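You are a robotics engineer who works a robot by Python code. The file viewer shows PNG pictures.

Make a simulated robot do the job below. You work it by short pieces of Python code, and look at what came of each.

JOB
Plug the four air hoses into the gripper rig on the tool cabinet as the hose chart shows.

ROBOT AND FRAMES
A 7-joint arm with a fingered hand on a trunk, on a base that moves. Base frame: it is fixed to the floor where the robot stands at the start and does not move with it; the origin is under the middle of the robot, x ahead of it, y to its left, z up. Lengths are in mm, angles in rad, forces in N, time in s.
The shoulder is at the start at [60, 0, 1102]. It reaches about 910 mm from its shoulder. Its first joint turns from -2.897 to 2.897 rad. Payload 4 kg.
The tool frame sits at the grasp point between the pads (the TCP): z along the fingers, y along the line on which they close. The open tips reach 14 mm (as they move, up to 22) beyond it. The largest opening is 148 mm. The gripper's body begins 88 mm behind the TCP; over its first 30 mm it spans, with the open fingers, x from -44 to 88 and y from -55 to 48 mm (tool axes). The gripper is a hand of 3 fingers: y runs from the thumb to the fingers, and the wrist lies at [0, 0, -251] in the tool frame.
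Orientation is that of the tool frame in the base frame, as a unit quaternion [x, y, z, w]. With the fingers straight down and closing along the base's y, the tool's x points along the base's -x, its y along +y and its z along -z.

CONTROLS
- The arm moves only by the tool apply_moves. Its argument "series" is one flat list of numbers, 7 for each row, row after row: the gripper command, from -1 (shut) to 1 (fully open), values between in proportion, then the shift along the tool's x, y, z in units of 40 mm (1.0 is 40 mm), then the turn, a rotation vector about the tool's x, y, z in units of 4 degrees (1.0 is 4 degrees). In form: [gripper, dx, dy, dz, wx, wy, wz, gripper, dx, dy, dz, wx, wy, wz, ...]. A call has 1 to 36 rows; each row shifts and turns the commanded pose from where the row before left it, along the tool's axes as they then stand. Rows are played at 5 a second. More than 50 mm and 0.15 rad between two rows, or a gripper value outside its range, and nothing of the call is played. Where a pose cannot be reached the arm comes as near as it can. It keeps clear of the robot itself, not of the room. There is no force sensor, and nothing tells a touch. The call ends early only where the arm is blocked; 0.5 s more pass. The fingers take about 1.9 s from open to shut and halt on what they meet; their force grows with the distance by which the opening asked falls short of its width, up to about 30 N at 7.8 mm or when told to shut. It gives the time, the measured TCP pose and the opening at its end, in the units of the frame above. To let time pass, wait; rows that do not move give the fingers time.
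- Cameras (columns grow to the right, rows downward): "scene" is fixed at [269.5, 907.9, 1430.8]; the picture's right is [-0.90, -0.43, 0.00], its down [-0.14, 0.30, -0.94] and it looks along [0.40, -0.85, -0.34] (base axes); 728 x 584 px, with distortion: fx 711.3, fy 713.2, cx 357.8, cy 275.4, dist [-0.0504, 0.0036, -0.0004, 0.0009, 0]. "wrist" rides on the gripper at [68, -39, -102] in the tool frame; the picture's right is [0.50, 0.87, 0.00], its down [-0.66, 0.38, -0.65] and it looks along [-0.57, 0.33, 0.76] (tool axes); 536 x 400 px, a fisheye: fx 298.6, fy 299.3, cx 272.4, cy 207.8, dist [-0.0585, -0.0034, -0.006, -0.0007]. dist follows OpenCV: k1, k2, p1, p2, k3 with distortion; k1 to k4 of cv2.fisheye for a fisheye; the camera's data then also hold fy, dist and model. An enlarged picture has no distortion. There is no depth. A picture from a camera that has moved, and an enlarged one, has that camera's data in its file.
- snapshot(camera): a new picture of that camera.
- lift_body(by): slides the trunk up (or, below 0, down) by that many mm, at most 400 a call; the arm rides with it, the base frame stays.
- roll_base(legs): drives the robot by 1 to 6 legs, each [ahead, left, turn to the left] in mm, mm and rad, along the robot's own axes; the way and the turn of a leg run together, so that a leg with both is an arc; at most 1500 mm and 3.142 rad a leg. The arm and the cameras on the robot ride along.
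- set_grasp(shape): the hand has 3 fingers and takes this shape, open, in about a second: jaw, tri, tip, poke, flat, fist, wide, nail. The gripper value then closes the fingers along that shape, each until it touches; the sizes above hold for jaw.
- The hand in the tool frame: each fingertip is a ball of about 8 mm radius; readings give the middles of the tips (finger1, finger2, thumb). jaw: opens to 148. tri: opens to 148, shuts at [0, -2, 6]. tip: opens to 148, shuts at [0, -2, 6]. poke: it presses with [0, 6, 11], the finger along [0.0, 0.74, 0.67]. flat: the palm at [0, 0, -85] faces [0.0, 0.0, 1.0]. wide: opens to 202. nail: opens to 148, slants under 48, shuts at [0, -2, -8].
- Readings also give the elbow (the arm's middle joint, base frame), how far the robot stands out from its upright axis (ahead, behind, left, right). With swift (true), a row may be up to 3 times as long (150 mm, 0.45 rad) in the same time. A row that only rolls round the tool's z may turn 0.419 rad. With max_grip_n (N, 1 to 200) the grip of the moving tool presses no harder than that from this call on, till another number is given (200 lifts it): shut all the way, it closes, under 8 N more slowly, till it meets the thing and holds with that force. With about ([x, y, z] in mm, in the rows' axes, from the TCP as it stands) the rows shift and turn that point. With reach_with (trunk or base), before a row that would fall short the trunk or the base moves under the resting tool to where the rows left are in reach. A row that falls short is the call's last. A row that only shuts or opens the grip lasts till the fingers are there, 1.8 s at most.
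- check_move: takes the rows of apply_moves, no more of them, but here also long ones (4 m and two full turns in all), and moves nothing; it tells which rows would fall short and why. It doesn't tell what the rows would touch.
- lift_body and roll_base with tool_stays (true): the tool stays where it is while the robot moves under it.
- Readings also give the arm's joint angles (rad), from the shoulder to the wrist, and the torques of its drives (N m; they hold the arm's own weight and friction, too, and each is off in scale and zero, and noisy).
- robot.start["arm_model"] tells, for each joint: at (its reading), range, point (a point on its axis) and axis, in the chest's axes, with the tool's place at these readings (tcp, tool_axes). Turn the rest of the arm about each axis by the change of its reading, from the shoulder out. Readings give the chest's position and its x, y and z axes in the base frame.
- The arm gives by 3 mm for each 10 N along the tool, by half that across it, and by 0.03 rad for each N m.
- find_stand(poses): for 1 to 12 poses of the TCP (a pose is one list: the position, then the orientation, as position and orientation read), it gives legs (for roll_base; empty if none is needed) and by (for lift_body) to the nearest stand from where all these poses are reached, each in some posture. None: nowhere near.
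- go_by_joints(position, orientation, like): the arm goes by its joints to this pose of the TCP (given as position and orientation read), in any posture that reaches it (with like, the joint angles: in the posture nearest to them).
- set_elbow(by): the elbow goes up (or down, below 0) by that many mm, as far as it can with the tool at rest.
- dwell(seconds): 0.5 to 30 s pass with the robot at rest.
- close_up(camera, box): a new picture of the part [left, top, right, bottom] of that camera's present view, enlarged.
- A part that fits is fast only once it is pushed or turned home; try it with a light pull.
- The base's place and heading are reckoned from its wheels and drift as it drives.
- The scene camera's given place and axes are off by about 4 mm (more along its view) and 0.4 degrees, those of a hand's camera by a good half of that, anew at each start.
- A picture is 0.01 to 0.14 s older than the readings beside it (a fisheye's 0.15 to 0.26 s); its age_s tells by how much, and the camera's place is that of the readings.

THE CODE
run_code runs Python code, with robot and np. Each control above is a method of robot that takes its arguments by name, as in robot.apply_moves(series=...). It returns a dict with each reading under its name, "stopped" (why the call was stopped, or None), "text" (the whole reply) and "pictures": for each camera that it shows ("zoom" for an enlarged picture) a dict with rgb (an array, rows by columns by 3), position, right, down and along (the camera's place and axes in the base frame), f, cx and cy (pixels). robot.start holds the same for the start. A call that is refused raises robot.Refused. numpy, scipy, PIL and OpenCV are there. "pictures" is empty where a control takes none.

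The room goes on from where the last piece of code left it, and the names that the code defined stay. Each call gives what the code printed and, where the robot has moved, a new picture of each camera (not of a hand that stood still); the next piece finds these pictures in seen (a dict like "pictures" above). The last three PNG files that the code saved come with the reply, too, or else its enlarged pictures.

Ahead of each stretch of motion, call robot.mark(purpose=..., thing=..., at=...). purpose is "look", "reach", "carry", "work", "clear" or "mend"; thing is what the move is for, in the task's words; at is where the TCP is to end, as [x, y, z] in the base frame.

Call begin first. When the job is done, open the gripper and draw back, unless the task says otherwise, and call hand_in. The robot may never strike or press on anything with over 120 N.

Request:
begin()

```text
The code runs in /workdir/runs/start0.
time_s: 0.0
position: [329.7, -125.2, 1242.0]
orientation: [0.0, 1.0, 0.0, 0.0]
grip_width: 148.0
shape: jaw
fingertips: [[71.3, 40.8, 5.7], [-69.8, 40.2, 5.9], [-0.1, -81.6, 5.8]]
joint angles: [-0.468, -0.257, -0.703, 1.698, -0.166, 1.639, -1.799]
joint torques: [-0.03, -2.0, 1.29, -6.13, -0.03, 0.05, 0.02]
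elbow: [18.6, -47.1, 1437.1]
trunk travel left (down, up): [-537.0, 53.0]
robot x, y, heading: [-0.7, 3.3, -0.003]
stands out: [411.0, 285.0, 342.0, 261.0]
chest position: [0.4, 0.8, 1102.5]
chest axes: [[1.0, 0.0, 0.0], [0.0, 1.0, 0.0], [0.0, 0.0, 1.0]]
at 0 s; pictures: scene, wrist
```

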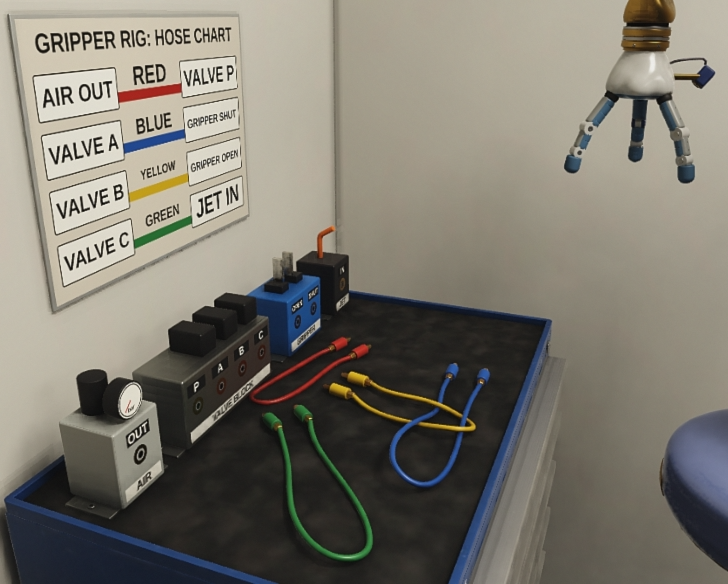

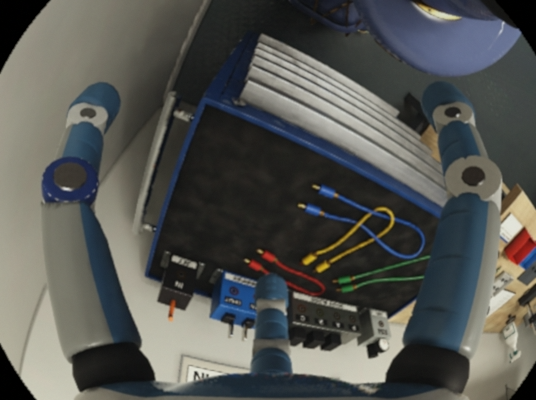

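```python
import json
print(robot.start.keys())
print(json.dumps(robot.start['arm_model'], default=str)[:3000])
for k,v in robot.start['pictures'].items():
    print(k,{a:(b if a!='rgb' else b.shape) for a,b in v.items()})
from PIL import Image
def save(p,name): Image.fromarray(np.asarray(p['rgb']).astype(np.uint8)).save(name)
Z={}
for n,b in dict(chart=[0,0,280,320],left=[40,330,280,520],right=[200,210,400,380]).items():
    r=robot.close_up(camera='scene',box=b)
    Z[n]=r['pictures']['zoom']; save(Z[n],n+'.png')
    print({a:(b if a!='rgb' else b.shape) for a,b in Z[n].items()})
```

```text
dict_keys(['stopped', 'text', 'time_s', 'position', 'orientation', 'grip_width', 'shape', 'fingertips', 'joint angles', 'joint torques', 'elbow', 'trunk travel left (down, up)', 'robot x, y, heading', 'stands out', 'chest position', 'chest axes', 'pictures', 'arm_model'])
{"at": [-0.46845, -0.25691, -0.7025, 1.6989, -0.16528, 1.63956, -1.79996], "range": [[-2.86234, 2.86234], [-1.46608, 2.05949], [-2.56563, 2.56563], [0.03491, 2.56563], [-2.86234, 2.86234], [-2.00713, 2.00713], [-3.00197, 3.00197]], "point": [[60.0, 0.0, -161.7], [60.0, 0.0, 0.2], [37.1, -11.6, 97.9], [18.4, -47.5, 332.8], [115.2, -76.3, 375.9], [328.9, -126.1, 391.0], [328.9, -126.1, 321.0]], "axis": [[0.0, 0.0, -1.0], [-0.4515, 0.8923, 0.0], [-0.2266, -0.1147, 0.9672], [0.2131, 0.9631, 0.1642], [0.9716, -0.2266, 0.0686], [0.2272, 0.9739, 0.0], [0.0, 0.0001, -1.0]], "slides": [false, false, false, false, false, false, false], "tcp": [328.9, -126.1, 140.3], "tool_axes": [[-1.0, 0.0, 0.0], [0.0, 1.0, 0.0001], [0.0, 0.0001, -1.0]]}
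scene {'position': array([ 269.5,  907.9, 1430.8]), 'right': array([-0.9048, -0.4257,  0.    ]), 'down': array([-0.1435,  0.305 , -0.9415]), 'along': array([ 0.4008, -0.8519, -0.3371]), 'f': 711.3, 'cx': 357.8, 'cy': 275.4, 'fy': 713.2, 'dist': array([-0.0504,  0.0036, -0.0004,  0.0009,  0.    ]), 'model': 'radial', 'age_s': 0.028, 'rgb': (584, 728, 3)}
wrist {'position': array([ 261. , -164.5, 1344.5]), 'right': array([-0.499 ,  0.8666, -0.001 ]), 'down': array([0.6553, 0.378 , 0.6539]), 'along': array([ 0.5671,  0.3257, -0.7565]), 'f': 298.6, 'cx': 272.4, 'cy': 207.8, 'fy': 299.3, 'dist': array([-0.0585, -0.0034, -0.006 , -0.0007]), 'model': 'fisheye', 'age_s': 0.17, 'rgb': (400, 536, 3)}
{'position': array([ 269.5,  907.9, 1430.8]), 'right': array([-0.9048, -0.4257,  0.    ]), 'down': array([-0.1435,  0.305 , -0.9415]), 'along': array([ 0.4008, -0.8519, -0.3371]), 'f': 1269.1, 'cx': 711.3, 'cy': 500.4, 'age_s': 0.028, 'rgb': (581, 728, 3)}
{'position': array([ 269.5,  907.9, 1430.8]), 'right': array([-0.9048, -0.4257,  0.    ]), 'down': array([-0.1435,  0.305 , -0.9415]), 'along': array([ 0.4008, -0.8519, -0.3371]), 'f': 2107.5, 'cx': 958.8, 'cy': -158.2, 'age_s': 0.028, 'rgb': (581, 728, 3)}
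{'position': array([ 269.5,  907.9, 1430.8]), 'right': array([-0.9048, -0.4257,  0.    ]), 'down': array([-0.1435,  0.305 , -0.9415]), 'along': array([ 0.4008, -0.8519, -0.3371]), 'f': 2429.2, 'cx': 562.5, 'cy': 223.2, 'age_s': 0.028, 'rgb': (581, 728, 3)}
at 0 s; pictures: chart.png, left.png, right.png
```

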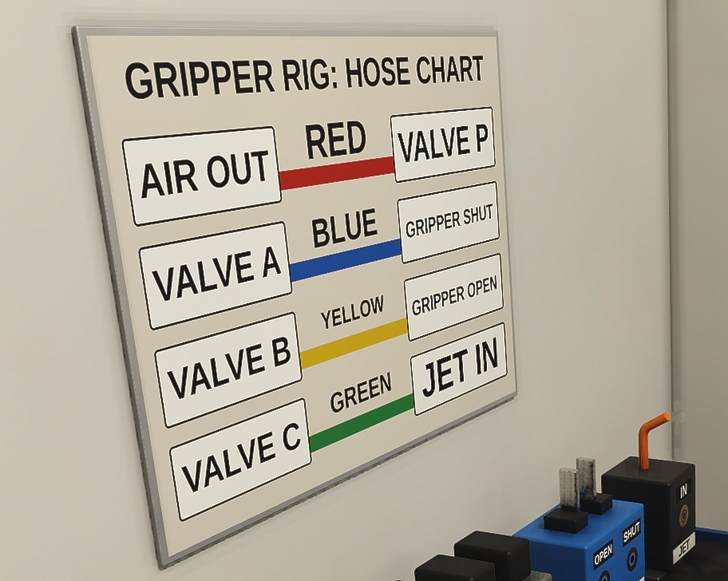

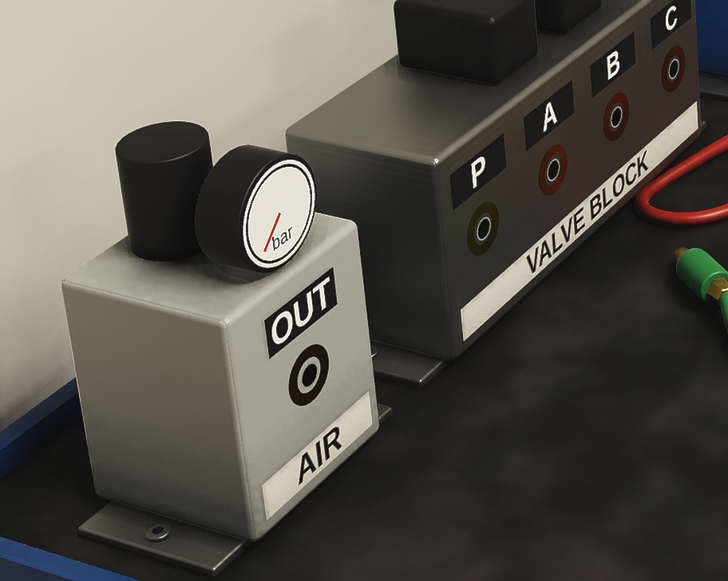

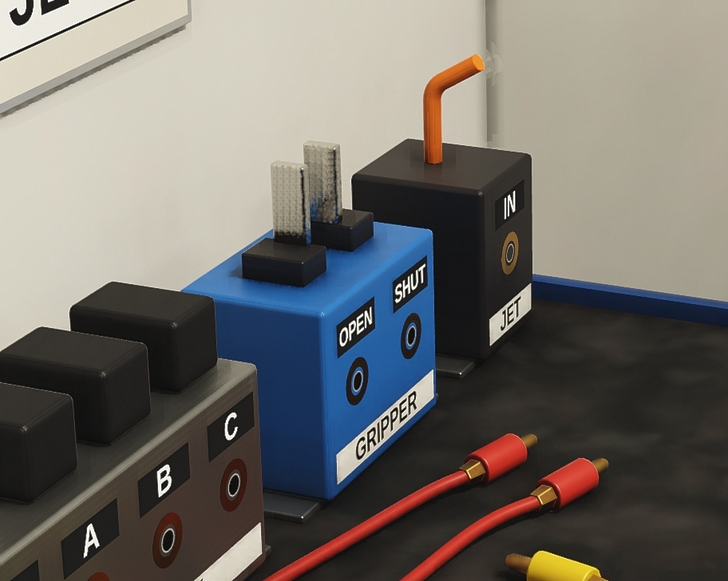

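```python
for n,cam,b in [('hoses','scene',[240,320,510,570]),('w1','wrist',[230,170,440,320]),('w2','wrist',[140,230,400,370])]:
    r=robot.close_up(camera=cam,box=b)
    Z[n]=r['pictures']['zoom']; save(Z[n],n+'.png')
    print({a:(b if a!='rgb' else b.shape) for a,b in Z[n].items()})
```

```text
{'position': array([ 269.5,  907.9, 1430.8]), 'right': array([-0.9048, -0.4257,  0.    ]), 'down': array([-0.1435,  0.305 , -0.9415]), 'along': array([ 0.4008, -0.8519, -0.3371]), 'f': 1636.3, 'cx': 324.1, 'cy': -102.5, 'age_s': 0.028, 'rgb': (581, 728, 3)}
{'position': array([ 261. , -164.5, 1344.5]), 'right': array([-0.499 ,  0.8666, -0.001 ]), 'down': array([0.6553, 0.378 , 0.6539]), 'along': array([ 0.5671,  0.3257, -0.7565]), 'f': 633.4, 'cx': 95.8, 'cy': 167.1, 'age_s': 0.17, 'rgb': (536, 536, 3)}
{'position': array([ 261. , -164.5, 1344.5]), 'right': array([-0.499 ,  0.8666, -0.001 ]), 'down': array([0.6553, 0.378 , 0.6539]), 'along': array([ 0.5671,  0.3257, -0.7565]), 'f': 489.6, 'cx': 273.8, 'cy': 82.2, 'age_s': 0.17, 'rgb': (536, 536, 3)}
at 0 s; pictures: hoses.png, w1.png, w2.png
```

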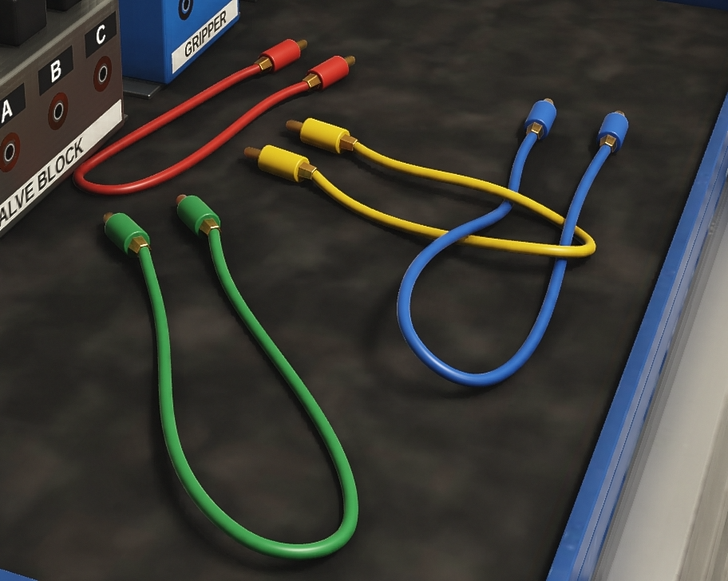

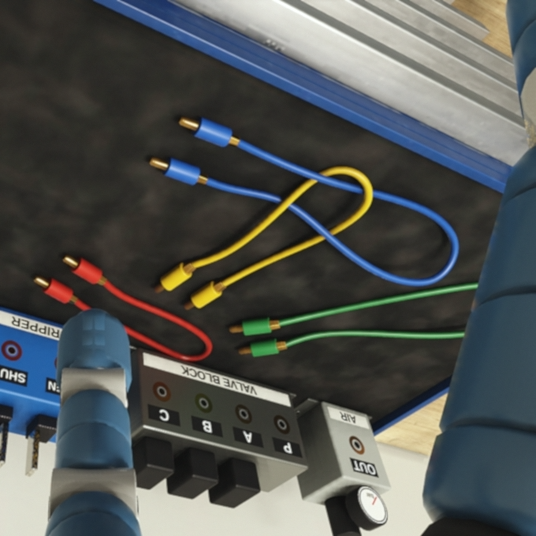

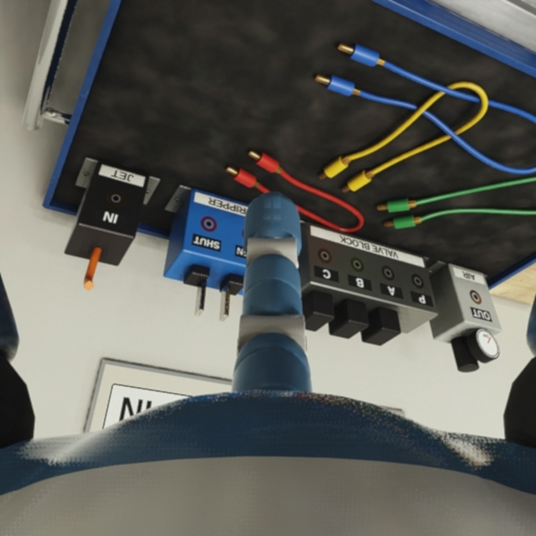

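```python
import cv2
from scipy.spatial.transform import Rotation as Rot
from PIL import ImageDraw
np.set_printoptions(precision=2,suppress=True,linewidth=150)
def camR(p):
    R=np.array([p['right'],p['down'],p['along']],float)
    u,s,vt=np.linalg.svd(R); return u@vt
def ray(p,u,v):
    fy=p.get('fy',p['f'])
    if 'dist' in p and p.get('model')=='fisheye':
        K=np.array([[p['f'],0,p['cx']],[0,fy,p['cy']],[0,0,1]])
        x,y=cv2.fisheye.undistortPoints(np.array([[[u,v]]],float),K,np.array(p['dist']))[0,0]
    elif 'dist' in p:
        K=np.array([[p['f'],0,p['cx']],[0,fy,p['cy']],[0,0,1]])
        x,y=cv2.undistortPoints(np.array([[[u,v]]],float),K,np.array(p['dist']))[0,0]
    else:
        x,y=(u-p['cx'])/p['f'],(v-p['cy'])/fy
    d=camR(p).T@np.array([x,y,1.]); return np.array(p['position'],float),d/np.linalg.norm(d)
def proj(p,P):
    P=np.atleast_2d(np.array(P,float)); c=(P-p['position'])@camR(p).T
    fy=p.get('fy',p['f']); K=np.array([[p['f'],0,p['cx']],[0,fy,p['cy']],[0,0,1]])
    if 'dist' in p and p.get('model')=='fisheye':
        o=cv2.fisheye.projectPoints(c[None],np.zeros(3),np.zeros(3),K,np.array(p['dist']))[0][0]
    elif 'dist' in p:
        o=cv2.projectPoints(c,np.zeros(3),np.zeros(3),K,np.array(p['dist']))[0][:,0]
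    else: o=(c[:,:2]/c[:,2:])*[p['f'],fy]+[p['cx'],p['cy']]
    return o if len(o)>1 else o[0]
def tri(*rs):
    A=np.zeros((3,3));b=np.zeros(3)
    for o,d in rs:
        M=np.eye(3)-np.outer(d,d);A+=M;b+=M@o
    P=np.linalg.solve(A,b)
    return P,[round(float(np.linalg.norm(np.cross(P-o,d))),2) for o,d in rs]
def onz(r,z): o,d=r; return o+d*(z-o[2])/d[2]
m={'OUT':(('left',309,374),('w1',357,444)),'P':(('left',484,229),('w1',282,423)),'A':(('left',553,169),('w1',243,413)),'B':(('left',616,116),('w1',204,402)),'C':(('left',673,68),('w1',162,391)),
'SHUT':(('right',411,335),('w2',208,223)),'IN':(('right',510,253),('w2',116,198)),
'b1':(('hoses',541,116),('w1',183,171)),'b2':(('hoses',613,129),('w1',213,132)),'y1':(('hoses',325,136),('w1',176,277)),'y2':(('hoses',283,164),('w1',206,294)),
'g1':(('hoses',198,215),('w1',257,326)),'g2':(('hoses',126,232),('w1',264,348)),'r1':(('hoses',282,54),('w1',59,291)),'r2':(('hoses',329,72),('w1',88,271))}
for k,v in m.items():
    print(k,*tri(*[ray(Z[n],u,w) for n,u,w in v]))
```

```text
OUT [ 729.83  443.92 1011.29] [6.24, 6.24]
P [ 735.84  339.   1010.97] [6.41, 6.41]
A [ 739.65  288.5  1011.24] [6.44, 6.44]
B [ 742.12  239.11 1011.51] [6.77, 6.77]
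C [ 745.47  189.01 1011.63] [6.65, 6.65]
SHUT [ 756.11   24.89 1010.91] [6.99, 6.99]
IN [ 762.83  -88.33 1010.96] [6.93, 6.93]
b1 [518.83  58.58 973.14] [8.26, 8.26]
b2 [475.43  55.22 973.24] [8.01, 8.01]
y1 [629.95 130.55 969.72] [6.55, 6.55]
y2 [637.43 170.53 969.13] [6.82, 6.82]
g1 [651.45 243.82 971.51] [7.05, 7.05]
g2 [677.59 274.9  971.62] [6.69, 6.69]
r1 [701.18  45.2  971.59] [6.88, 6.88]
r2 [662.66  54.91 970.98] [6.93, 6.93]
at 0 s; pictures: none, as the robot has not moved
```

```python
def zoom(n,cam,b):
    r=robot.close_up(camera=cam,box=[int(x) for x in b]); Z[n]=r['pictures']['zoom']; save(Z[n],n+'.png'); return Z[n]
zoom('zy','scene',[305,330,405,410]);zoom('zv','scene',[180,330,280,420]);zoom('zh','scene',[550,30,728,200])
```

```text
at 0 s; pictures: zy.png, zv.png, zh.png
```

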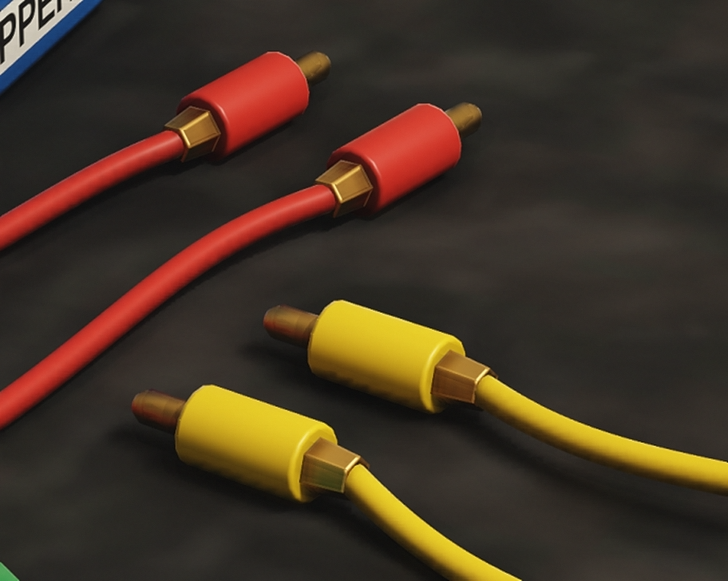

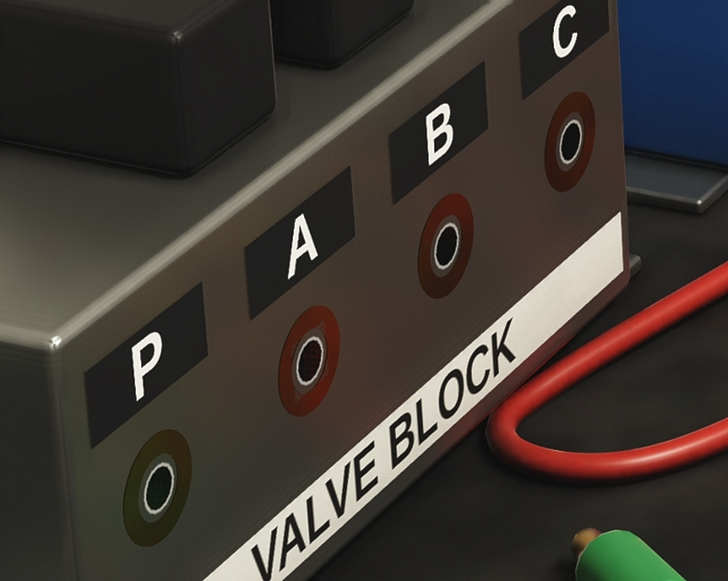

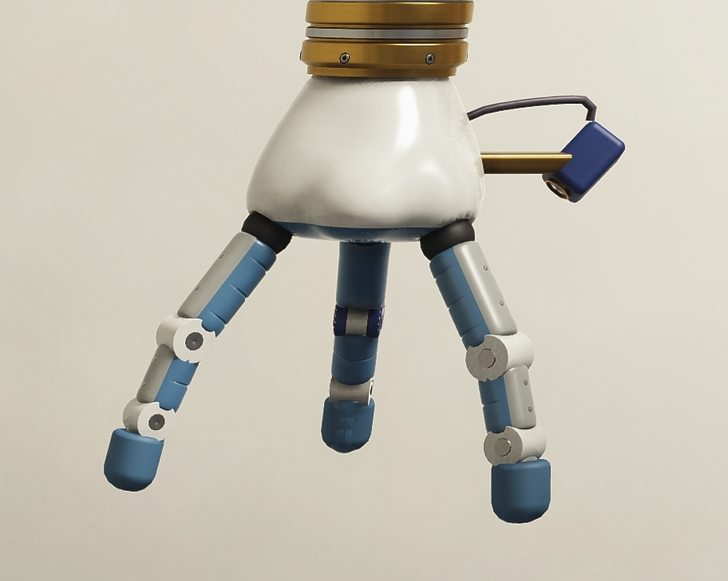

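```python
st=robot.start
def pose(r): return np.array(r['position'],float),Rot.from_quat(r['orientation']).as_matrix()
p0,R0=pose(st)
tips=p0+np.array(st['fingertips'])@R0.T
print(tips, Z['zh']['f'])
print(proj(Z['zh'],tips)); print((tips-Z['zh']['position'])@Z['zh']['along'])
print(proj(st['pictures']['wrist'],tips))
zoom('zx','scene',[395,375,495,455]);zoom('zx2','wrist',[335,190,415,260]);zoom('zt','scene',[555,85,705,195])
print(proj(Z['zt'],tips),Z['zt']['f'],Z['zy']['f'])
```

```text
[[ 258.4  -84.4 1236.3]
 [ 399.5  -85.  1236.1]
 [ 329.8 -206.8 1236.2]] 2377.9
[[545.94 523.88]
 [164.23 492.27]
 [372.25 454.81]]
[ 906.46  963.59 1039.38]
[[436.92 109.57]
 [272.23 285.79]
 [108.37 111.  ]]
[[667.69 498.2 ]
 [128.48 453.55]
 [422.33 400.64]] 3359.1 5160.8
at 0 s; pictures: zx.png, zx2.png, zt.png
```

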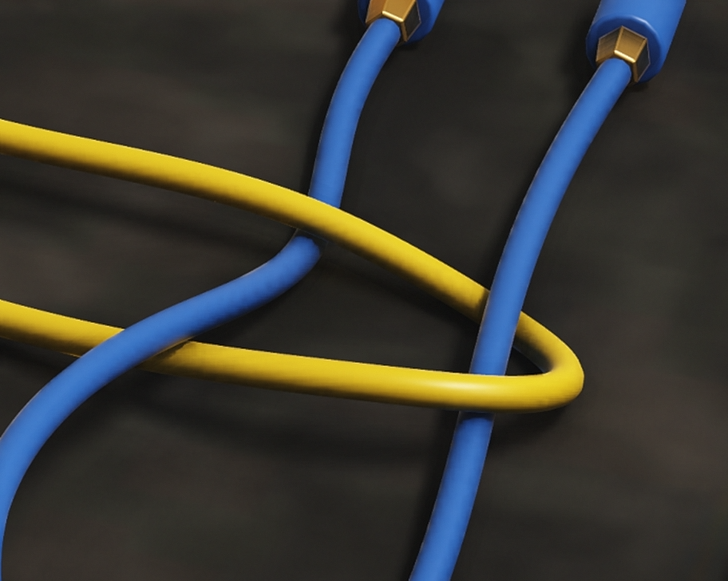

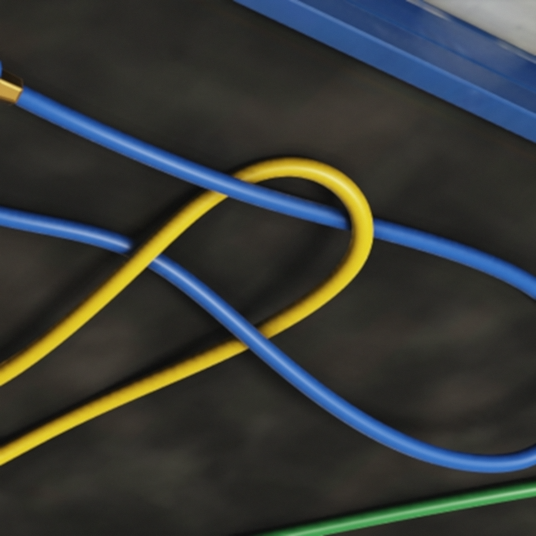

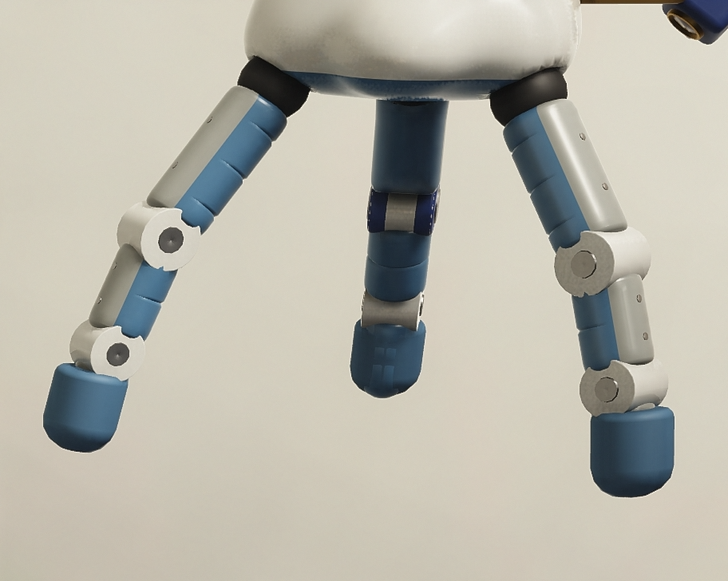

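```python
from scipy.optimize import least_squares
def corr(p,x):
    # x: rotvec (deg, camera axes), shift (mm, camera axes)
    q=dict(p); R=camR(p); R2=Rot.from_rotvec(np.radians(x[:3])).as_matrix().T@R
    q['right'],q['down'],q['along']=R2; q['position']=np.array(p['position'],float)+R.T@x[3:6]; return q
def isscene(p): return np.linalg.norm(np.array(p['position'])-[269.5,907.9,1430.8])<0.5
CAL={'s':np.zeros(6),'w':np.zeros(6)}
def C(n):
    p=Z[n] if isinstance(n,str) else n
    return corr(p,CAL['s' if isscene(p) else 'w'])
known=[('zt',(632,467),tips[0]),('zt',(83,424),tips[1]),('zt',(385,372),tips[2])]
def res(x):
    CAL['s'],CAL['w']=x[:6],x[6:12]; r=[]
    for k,v in m.items():
        rs=[ray(C(n),u,w) for n,u,w in v]; P,_=tri(*rs)
        for o,d in rs: r+=list(np.cross(P-o,d)/0.6)
    for n,uv,P in known:
        o,d=ray(C(n),*uv); r+=list(np.cross(P-o,d)/1.5)
    r+=list(x[:3]/0.4)+list(x[3:6]/4)+list(x[6:9]/0.25)+list(x[9:12]/2.5)
    return np.array(r)
s=least_squares(res,np.zeros(12),diff_step=None,x_scale=1); res(s.x); print(s.x,s.cost)
W={}
for k,v in m.items():
    W[k],e=tri(*[ray(C(n),u,w) for n,u,w in v]); print(k,W[k],e)
def topview(p,z,name,x0=380,x1=860,y0=-180,y1=600,sc=1.3):
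    xs=np.arange(x1,x0,-1/sc); ys=np.arange(y1,y0,-1/sc)
    Y,X=np.meshgrid(ys,xs); P=np.stack([X.ravel(),Y.ravel(),np.full(X.size,z)],1)
    uv=proj(p,P).reshape(X.shape+(2,)).astype(np.float32)
    im=cv2.remap(np.asarray(p['rgb']).astype(np.uint8),uv[...,0],uv[...,1],cv2.INTER_LINEAR)
    I=Image.fromarray(im); d=ImageDraw.Draw(I)
    for x in range(int(np.ceil(x0/50))*50,x1,50): d.line([(0,(x1-x)*sc),(12,(x1-x)*sc)],fill='white'); d.text((14,(x1-x)*sc-5),str(x),fill='white')
    for y in range(int(np.ceil(y0/50))*50,y1,50): d.line([((y1-y)*sc,0),((y1-y)*sc,12)],fill='white'); d.text(((y1-y)*sc-8,14),str(y),fill='cyan')
    I.save(name)
topview(C(st['pictures']['scene']),np.mean([W[k][2] for k in ['y1','y2','g1','g2','r1','r2']])-4,'top.png')
```

```text
[-0.23  0.36  0.2   4.33  3.48  0.16 -0.05 -0.01  0.19 -1.23  1.37  1.95] 7.665446945652782
OUT [ 727.04  439.85 1009.4 ] [0.08, 0.08]
P [ 732.07  334.94 1009.11] [0.07, 0.07]
A [ 735.37  284.52 1009.4 ] [0.03, 0.03]
B [ 737.34  235.25 1009.72] [0.27, 0.27]
C [ 740.16  185.35 1009.9 ] [0.08, 0.08]
SHUT [ 748.91   22.36 1009.45] [0.17, 0.17]
IN [ 754.2   -89.56 1009.77] [0.06, 0.06]
b1 [514.4   58.04 970.61] [0.64, 0.64]
b2 [471.31  55.28 970.36] [0.34, 0.34]
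y1 [625.13 128.55 967.8 ] [0.65, 0.65]
y2 [632.88 168.3  967.22] [0.28, 0.28]
g1 [647.4  241.19 969.61] [0.14, 0.14]
g2 [673.63 271.95 969.78] [0.09, 0.09]
r1 [694.98  43.15 969.99] [0.27, 0.27]
r2 [656.91  53.04 969.24] [0.33, 0.33]
at 0 s; pictures: top.png
```

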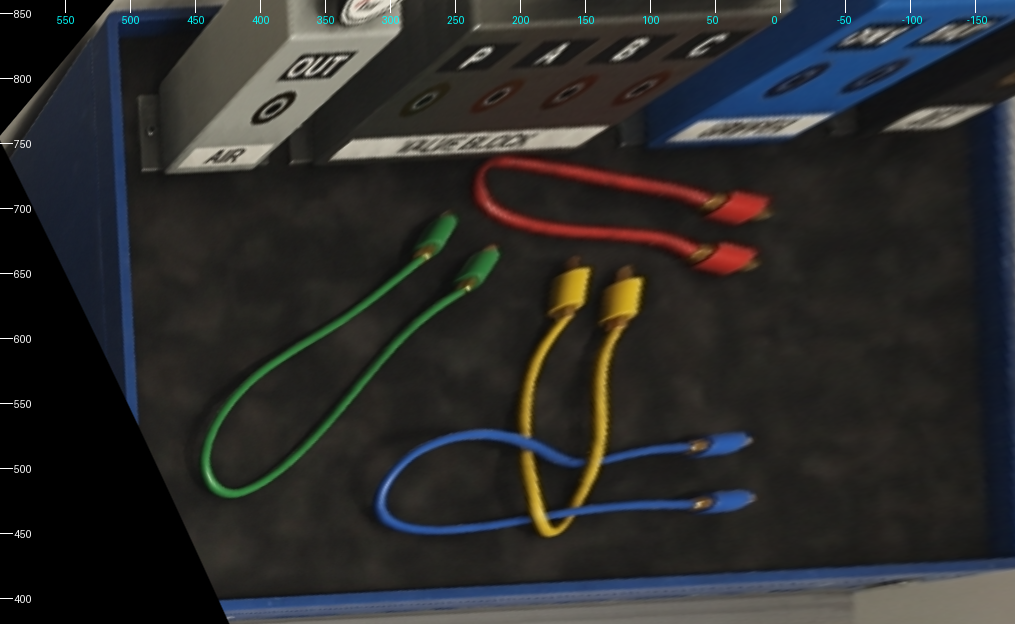

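```python
zoom('f2','wrist',[232,255,312,335]);zoom('f1','wrist',[400,60,500,160]);zoom('f3','scene',[655,130,715,190])
def inplane(r,p,n): o,d=r; return o+d*((p-o)@n)/(d@n)
rad=R0@np.array([.866,.5,0]); nn=np.cross(rad,R0[:,2])
for nm,uv in dict(base=(530,97),pip=(602,258),dip=(624,386),tip=(632,467)).items():
    P=inplane(ray(C('zt'),*uv),p0,nn); print(nm,(P-p0)@rad,(P-p0)@R0[:,2])
for n in ['f2','f1','f3']:
    print(n,Z[n]['f'],proj(C(n),tips),(tips-Z[n]['position'])@Z[n]['along'])
```

```text
base 38.78699661307943 -88.44465656278453
pip 66.43801715341976 -48.60344950010176
dip 78.27158866842214 -15.903657643102406
tip 84.12952177563841 5.152874194344122
f2 1770.6 [[ 1489.51 -1026.33]
 [  283.05   181.76]
 [ -904.02 -1005.59]] [106.47 186.44 107.17]
f1 707.6 [[ 156.74  312.74]
 [-325.4   795.53]
 [-799.8   321.03]] [106.47 186.44 107.17]
f3 6763.0 [[ 360.18  455.77]
 [-719.24  370.26]
 [-127.79  264.16]] [ 906.46  963.59 1039.38]
at 0 s; pictures: f2.png, f1.png, f3.png
```

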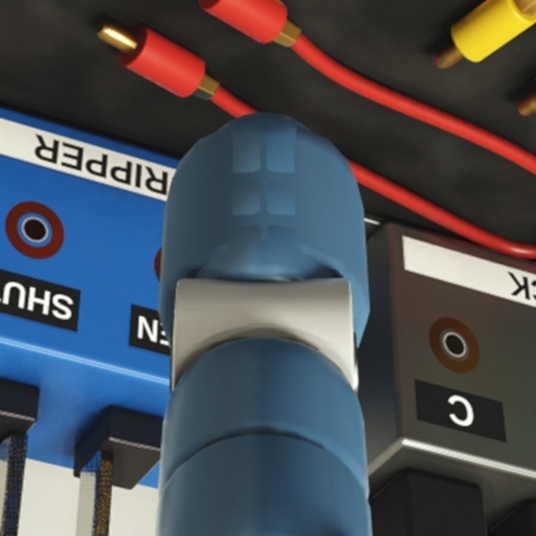

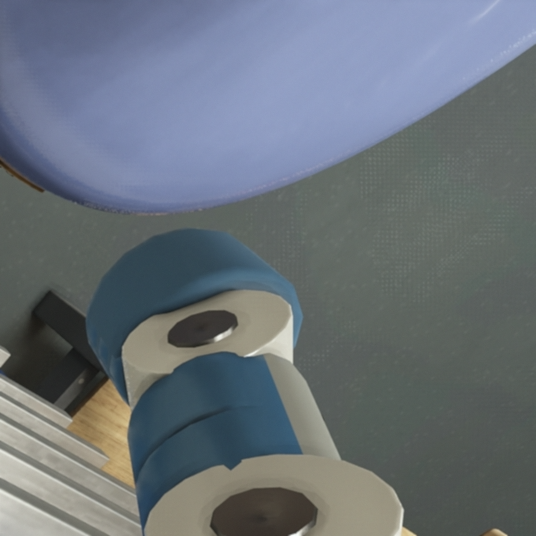

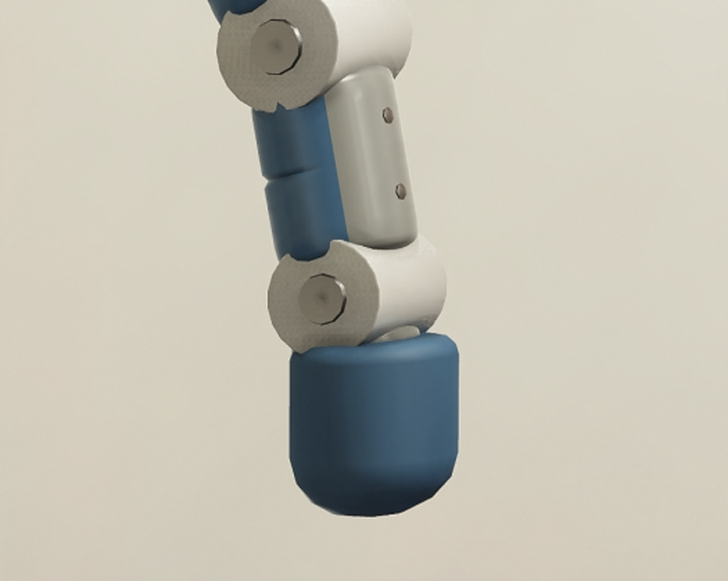

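```python
def frame(psi,th=60):
    ps,t=np.radians(psi),np.radians(th)
    z=np.array([np.sin(t)*np.cos(ps),np.sin(t)*np.sin(ps),-np.cos(t)]); y=np.array([-np.cos(t)*np.cos(ps),-np.cos(t)*np.sin(ps),-np.sin(t)])
    return np.column_stack([np.cross(y,z),y,z])
PIN=np.array([0,9.5,6.])
def hd(psi): return np.array([np.cos(np.radians(psi)),np.sin(np.radians(psi)),0])
def tcp_for(pinch,R): return np.array(pinch,float)-R@PIN
AM=st['arm_model']; q0=np.array(AM['at']); PT=np.array(AM['point']); AX=np.array(AM['axis']); AX/=np.linalg.norm(AX,axis=1)[:,None]; RG=np.array(AM['range'])
def fk(q,chest):
    R=np.eye(3);t=np.zeros(3);pts=[]
    for i in range(7):
        pts.append(R@PT[i]+t+chest)
        Ri=Rot.from_rotvec(AX[i]*(q[i]-q0[i])).as_matrix()
        t=t+R@(PT[i]-Ri@PT[i]);R=R@Ri
    return R@np.array(AM['tcp'])+t+chest,R@np.array(AM['tool_axes']).T,np.array(pts)
def ik(p,R,chest,qs,w=0.5):
    def f(q):
        a,b,_=fk(q,chest); return np.r_[a-p,200*Rot.from_matrix(b@R.T).as_rotvec(),w*(q-qs)]
    s=least_squares(f,np.clip(qs,RG[:,0]+1e-3,RG[:,1]-1e-3),bounds=(RG[:,0],RG[:,1])); return s.x,np.linalg.norm(s.fun[:6])
jobs=[('r2',W['r2'],-100),('OUT',W['OUT']-20*hd(3),3),('r1',[695,70,970],-80),('P',W['P']-20*hd(3),3),('y1',W['y1'],-10),('b1',W['b1'],-86),('A',W['A']-20*hd(3),3),('b2',W['b2'],-86),('SHUT',W['SHUT']-20*hd(3),3),('g1',W['g1'],-35),('IN',W['IN']-20*hd(3),3)]
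poses=[list(tcp_for(P,frame(h)))+list(Rot.from_matrix(frame(h)).as_quat()) for n,P,h in jobs]
print(robot.find_stand(poses=poses)['text'])
for ch in [(40,120,1102),(40,200,1102),(40,200,1150)]:
    print(ch); q=q0.copy(); pp,RR=fk(q,np.array(ch))[:2]
    for n,P,h in jobs:
        R=frame(h);p=tcp_for(P,R); rv=Rot.from_matrix(R@RR.T).as_rotvec()
        for s_ in np.linspace(0,1,6)[1:]:
            q,e=ik(pp+(p-pp)*s_,Rot.from_rotvec(rv*s_).as_matrix()@RR,np.array(ch),q)
        pp,RR=p,R
        print(n,q,round(e,1),fk(q,np.array(ch))[2][3].round())
wp=C(st['pictures']['wrist'])
print('foot',onz(ray(wp,410,105),0),onz(ray(wp,405,120),0))
zoom('fl','wrist',[230,0,530,200])
```

```text
legs: [[75.0, 150.0, 0.0]]
by: 0.0
(40, 120, 1102)
r2 [-0.52  1.15 -0.6   1.01 -0.44  1.47 -1.13] 0.0 [ 388.  259. 1214.]
OUT [-1.09  0.75 -0.59  1.66 -1.69  0.25 -0.8 ] 0.0 [ 236.  334. 1327.]
r1 [-0.54  1.01 -0.46  1.23 -0.72  1.18 -1.12] 0.0 [ 368.  261. 1254.]
P [-0.66  0.56 -0.24  1.89 -2.32  0.39 -0.46] 0.0 [ 271.  242. 1368.]
y1 [-0.33  0.42 -0.2   2.38 -2.77  0.69 -0.06] 0.0 [ 264.  168. 1395.]
b1 [-0.47  0.61 -0.12  1.96 -0.99  1.24 -0.61] 0.0 [ 300.  217. 1358.]
A [-0.29  0.52  0.09  1.96 -2.44  0.47 -0.52] 0.0 [ 288.  180. 1377.]
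b2 [-0.38  0.53  0.03  2.12 -1.04  1.27 -0.48] 0.0 [ 287.  196. 1374.]
SHUT [ 0.98  0.73  0.93  1.96 -2.86  0.33 -0.87] 0.0 [ 259.  -64. 1338.]
g1 [ 0.07  0.86  0.88  1.9  -1.87  1.44 -0.79] 0.0 [ 371.  128. 1305.]
IN [ 1.18  0.88  0.99  1.77 -2.86  0.11 -1.1 ] 0.0 [ 231. -121. 1301.]
(40, 200, 1102)
r2 [-0.44  1.12 -0.67  1.12 -0.44  1.3  -1.19] 0.0 [ 395.  314. 1224.]
OUT [-1.39  1.08 -1.28  1.86 -0.91 -0.36 -1.25] 0.0 [ 189.  490. 1253.]
r1 [-0.62  1.09 -0.83  1.34 -0.42  0.92 -1.33] 0.0 [ 368.  357. 1237.]
P [-1.23  1.01 -1.29  2.01 -0.72 -0.57 -1.61] 0.0 [ 230.  462. 1273.]
y1 [-1.    1.12 -1.36  2.38 -0.53 -0.97 -1.81] 0.0 [ 296.  437. 1243.]
b1 [-1.09  1.07 -1.22  2.05 -0.13  0.63 -1.41] 0.0 [ 268.  452. 1254.]
A [-1.09  0.91 -1.22  2.04 -0.67 -0.62 -1.81] 0.0 [ 256.  426. 1300.]
b2 [-1.19  1.05 -1.27  2.2  -0.14  0.56 -1.39] 0.0 [ 242.  463. 1261.]
SHUT [-0.4   1.01 -1.21  1.85 -0.89 -1.12 -1.85] 0.0 [ 382.  281. 1271.]
g1 [-1.33  1.05 -1.21  2.05 -0.35  0.07 -1.53] 0.0 [ 205.  482. 1257.]
IN [-0.08  1.12 -1.2   1.58 -0.94 -1.24 -1.78] 0.0 [ 410.  192. 1238.]
(40, 200, 1150)
r2 [-0.43  1.2  -0.66  1.11 -0.42  1.26 -1.14] 0.0 [ 404.  316. 1244.]
OUT [-1.39  1.26 -1.3   1.87 -0.76 -0.44 -1.24] 0.0 [ 191.  512. 1245.]
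r1 [-0.62  1.19 -0.84  1.33 -0.38  0.87 -1.28] 0.0 [ 378.  364. 1254.]
P [-1.23  1.19 -1.29  2.02 -0.58 -0.67 -1.57] 0.0 [ 240.  486. 1265.]
y1 [-0.98  1.33 -1.29  2.37 -0.39 -1.07 -1.73] 0.0 [ 312.  454. 1221.]
b1 [-1.06  1.17 -1.14  2.04 -0.07  0.57 -1.36] 0.0 [ 284.  459. 1268.]
A [-1.09  1.09 -1.22  2.05 -0.55 -0.73 -1.77] 0.0 [ 272.  454. 1294.]
b2 [-1.15  1.16 -1.17  2.2  -0.05  0.49 -1.36] 0.0 [ 260.  472. 1273.]
SHUT [-0.41  1.19 -1.23  1.86 -0.73 -1.21 -1.85] 0.0 [ 404.  293. 1265.]
g1 [-1.31  1.19 -1.16  2.04 -0.22  0.   -1.53] 0.0 [ 216.  498. 1262.]
IN [-0.1   1.27 -1.24  1.59 -0.78 -1.3  -1.79] 0.0 [ 427.  197. 1238.]
foot [319.21 682.07   0.  ] [402.71 716.23   0.  ]
at 0 s; pictures: scene, wrist, fl.png
```

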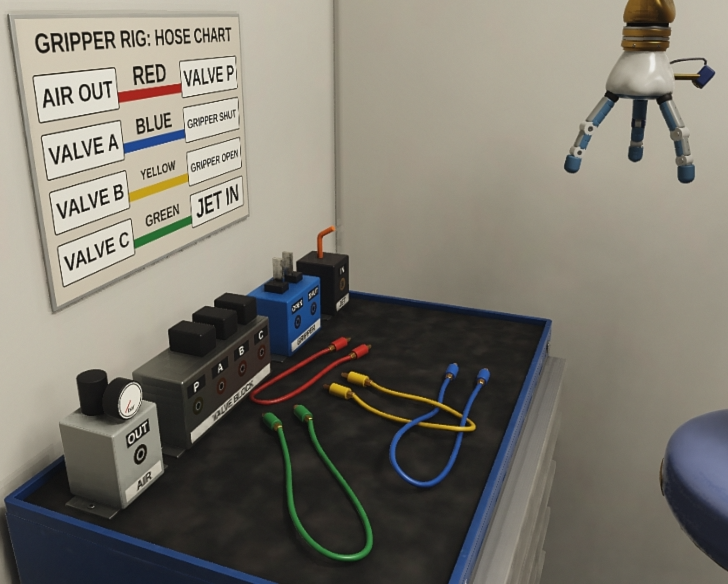

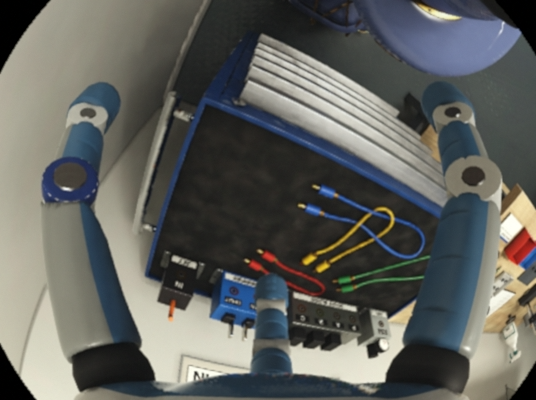

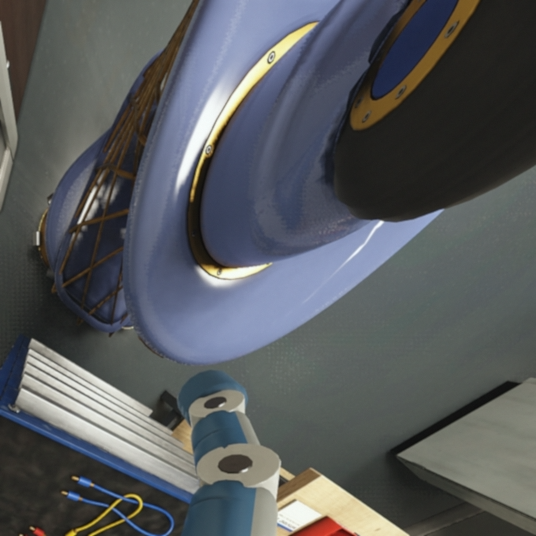

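```python
sp=C(st['pictures']['scene']); f=C('fl')
for z in (100,200,300): print('base',z,[onz(ray(f,*uv),z).round() for uv in [(110,333),(70,305),(42,250),(150,345)]])
for z in (800,850,900): print('chest',z,[onz(ray(f,*uv),z).round() for uv in [(190,364),(140,335),(260,350),(350,290),(125,250)]],[onz(ray(sp,*uv),z).round() for uv in [(660,470),(670,440),(690,418),(668,510),(700,555)]])
print('drawer', tri(ray(sp,566,358),ray(wp,243,100)), 'rim',tri(ray(sp,551,320),ray(wp,204,98)))
for z in (100,200): print('low drawer',onz(ray(f,32,339),z))
print(robot.start['text'])
```

```text
base 100 [array([224., 166., 100.]), array([232., -43., 100.]), array([ 153., -224.,  100.]), array([168., 355., 100.])]
base 200 [array([227., 139., 200.]), array([235., -53., 200.]), array([ 162., -219.,  200.]), array([176., 313., 200.])]
base 300 [array([230., 113., 300.]), array([238., -63., 300.]), array([ 171., -214.,  300.]), array([183., 271., 300.])]
chest 800 [array([204., 161., 800.]), array([220.,  33., 800.]), array([117., 263., 800.]), array([-13., 307., 800.]), array([148., -73., 800.])] [array([229., -83., 800.]), array([ 219., -175.,  800.]), array([ 190., -260.,  800.]), array([213.,  11., 800.]), array([171.,  89., 800.])]
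chest 850 [array([210., 131., 850.]), array([224.,  15., 850.]), array([131., 224., 850.]), array([ 12., 263., 850.]), array([159., -81., 850.])] [array([232.,  -4., 850.]), array([222., -89., 850.]), array([ 196., -167.,  850.]), array([217.,  83., 850.]), array([179., 154., 850.])]
chest 900 [array([215., 102., 900.]), array([228.,  -3., 900.]), array([144., 184., 900.]), array([ 38., 220., 900.]), array([169., -90., 900.])] [array([234.,  75., 900.]), array([226.,  -2., 900.]), array([202., -74., 900.]), array([221., 154., 900.]), array([186., 219., 900.])]
drawer (array([ 399.33, -126.78,  936.94]), [12.87, 12.87]) rim (array([ 422.95, -178.41,  969.19]), [0.52, 0.52])
low drawer [ 415.78 -124.72  100.  ]
low drawer [ 403.55 -127.91  200.  ]
time_s: 0.0
position: [329.7, -125.2, 1242.0]
orientation: [0.0, 1.0, 0.0, 0.0]
grip_width: 148.0
shape: jaw
fingertips: [[71.3, 40.8, 5.7], [-69.8, 40.2, 5.9], [-0.1, -81.6, 5.8]]
joint angles: [-0.468, -0.257, -0.703, 1.698, -0.166, 1.639, -1.799]
joint torques: [-0.03, -2.0, 1.29, -6.13, -0.03, 0.05, 0.02]
elbow: [18.6, -47.1, 1437.1]
trunk travel left (down, up): [-537.0, 53.0]
robot x, y, heading: [-0.7, 3.3, -0.003]
stands out: [411.0, 285.0, 342.0, 261.0]
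chest position: [0.4, 0.8, 1102.5]
chest axes: [[1.0, 0.0, 0.0], [0.0, 1.0, 0.0], [0.0, 0.0, 1.0]]
at 0 s; pictures: none, as the robot has not moved
```

```python
Rg=frame(-100); pg=tcp_for(W['r2']-8*hd(-103),Rg)
robot.mark(purpose='reach',thing='red hose plug',at=[float(v) for v in pg])
last=robot.roll_base(legs=[[45,170,0]])
print(last['text'])
```

```text
time_s: 1.8
position: [376.2, 46.2, 1241.2]
orientation: [0.0, 1.0, 0.0, 0.0]
grip_width: 148.0
shape: jaw
fingertips: [[71.3, 40.8, 5.7], [-69.8, 40.2, 5.9], [-0.1, -81.6, 5.8]]
joint angles: [-0.468, -0.257, -0.702, 1.698, -0.166, 1.639, -1.799]
joint torques: [-0.27, -2.17, 1.28, -6.13, -0.08, 0.04, 0.06]
elbow: [64.4, 124.8, 1434.4]
trunk travel left (down, up): [-537.0, 53.0]
robot x, y, heading: [45.8, 173.4, 0.003]
stands out: [412.0, 330.0, 342.0, 300.0]
chest position: [46.8, 172.0, 1102.2]
chest axes: [[1.0, -0.0007, -0.0001], [0.0007, 1.0, -0.0004], [0.0001, 0.0004, 1.0]]
at 2 s; pictures: scene, wrist
```

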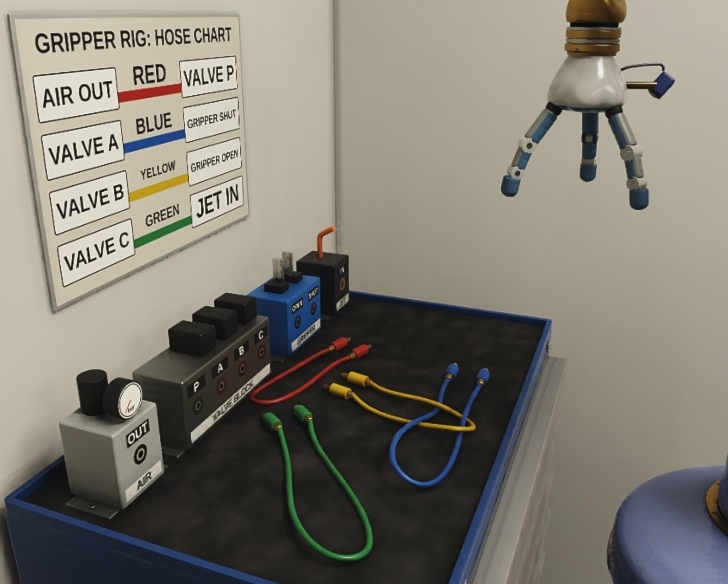

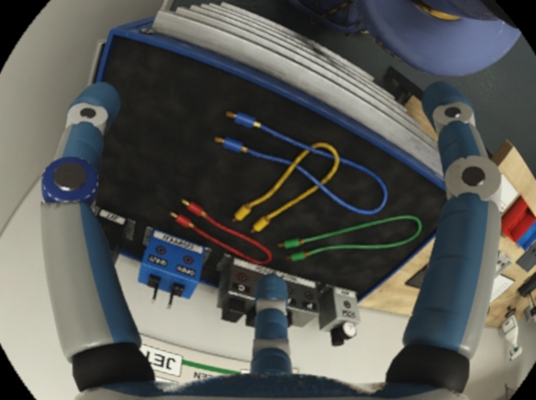

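```python
print(last['orientation'],last['position'])
CUR={'scene':seen['scene'],'wrist':seen['wrist']}
def zat(cam,P,half_mm=None,half_px=None,name=None):
    p=C(CUR[cam]); uv=proj(p,P); H,Wd=p['rgb'].shape[:2]
    if half_px is None: half_px=half_mm*p['f']/np.linalg.norm(np.array(P)-p['position'])
    hx=half_px*(1.25 if cam=='scene' else 1)
    b=[max(0,uv[0]-hx),max(0,uv[1]-half_px),min(Wd,uv[0]+hx),min(H,uv[1]+half_px)]
    z=robot.close_up(camera=cam,box=[int(round(x)) for x in b])['pictures']['zoom']
    if name: Z[name]=z
    return z
W['OPEN']=W['SHUT']+50*hd(93)
PORTS=['OUT','P','A','B','C','OPEN','SHUT','IN']
def montage(ims,name,cols=4,sz=270):
    rows=(len(ims)+cols-1)//cols; M=Image.new('RGB',(cols*sz,rows*sz))
    for i,im in enumerate(ims): M.paste(Image.fromarray(im).resize((sz,sz),Image.BICUBIC),((i%cols)*sz,(i//cols)*sz))
    M.save(name)
def ringfit(z,P,search=7):
    # finds the bright ring round the dark hole; returns centre in pixels and a debug crop
    p=C(z); g=np.asarray(z['rgb']).astype(np.float32).min(2); a=np.linspace(0,2*np.pi,48,endpoint=False)
    e1=hd(93); e2=np.array([0,0,1.]); circ=np.outer(np.cos(a),e1)+np.outer(np.sin(a),e2)
    c0=proj(p,P); J=np.column_stack([proj(p,P+e1)-c0,proj(p,P+e2)-c0]); cs=np.column_stack([np.cos(a),np.sin(a)])@J.T
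    from scipy.ndimage import map_coordinates as mc, gaussian_filter as gf
    gs=gf(g,0.8)
    def val(c,r): 
        q=c+r*cs; return mc(gs,[q[:,1],q[:,0]],order=1,mode='nearest')
    def score(x):
        c=c0+J@x[:2]; return np.sqrt(np.clip(val(c,x[2])-val(c,x[2]*0.66),0,None)+1).mean()
    best=max(((score(np.array([u,v,4.0])),u,v) for u in np.arange(-search,search+.1,.7) for v in np.arange(-search,search+.1,.7)))
    from scipy.optimize import minimize
    s=minimize(lambda x:-score(x),[best[1],best[2],4.0],method='Nelder-Mead',options=dict(initial_simplex=np.array([best[1],best[2],4.0])+np.vstack([np.zeros(3),.3*np.eye(3)]),xatol=.01,fatol=1e-4))
    c=c0+J@s.x[:2]; im=np.asarray(z['rgb']).astype(np.uint8).copy()
    h=int(14*np.linalg.norm(J[:,1])); crop=cv2.getRectSubPix(im,(2*h,2*h),(float(c[0]),float(c[1]))); k=270/(2*h); crop=cv2.resize(crop,(270,270),interpolation=cv2.INTER_CUBIC)
    for q in (s.x[2]*cs[::4]): cv2.circle(crop,(int(134.5+q[0]*k+.5),int(134.5+q[1]*k+.5)),1,(255,0,255),-1)
    return c,s.x[2],-s.fun,crop
OBS=[]  # (view id, picture meta, point name, uv)
def meta(z): return {k:v for k,v in z.items() if k!='rgb'}
def obs_ports(cam,view,names,search=7,add=True):
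    ims=[];out=[]
    for n in names:
        z=zat(cam,W[n],half_px=45 if cam=='scene' else 40); c,r,sc,crop=ringfit(z,W[n],search)
        cv2.putText(crop,n,(4,18),0,.6,(0,255,0),2); ims.append(crop); print(n,c,(c-proj(C(z),W[n])).round(1),round(r,2),round(sc,1)); out.append((view,meta(z),n,c))
    if add: OBS.extend(out)
    return ims,out
i1,_=obs_ports('scene','S',PORTS); i2,_=obs_ports('wrist','v1',['OUT','P','A','C','OPEN','SHUT'],search=10)
montage(i1,'m1.png');montage(i2,'m2.png')
zoom('h1','scene',[490,90,670,220])
```

```text
[0.0, 1.0, 0.0, 0.0] [376.2, 46.2, 1241.2]
OUT [367.02 289.81] [0.5 1.5] 5.11 12.1
P [363.72 286.76] [-1.2 -0.9] 4.29 11.1
A [365.08 289.44] [0.5 1.6] 4.29 11.0
B [365.19 291.05] [-0.2  0.6] 4.27 10.7
C [366.21 289.88] [0.8 1.3] 4.27 10.4
OPEN [357.   300.59] [-8.   7.6] 4.31 9.8
SHUT [364.29 292.85] [-0.   0.7] 4.29 9.5
IN [363.23 290.98] [-0.4 -0. ] 4.19 7.6
OUT [251.61 250.49] [ 6.9 10.4] 4.62 11.1
P [259.16 256.99] [ 7.2 12.9] 4.25 9.3
A [272.15 266.58] [12.8 13.5] 3.37 7.0
C [286.51 265.54] [ 6.9 10.9] 4.28 9.6
OPEN [311.24 266.43] [22.6 15.7] 4.27 9.7
SHUT [307.75 261.66] [ 9.3 11.4] 4.27 9.7
at 2 s; pictures: m1.png, m2.png, h1.png
```

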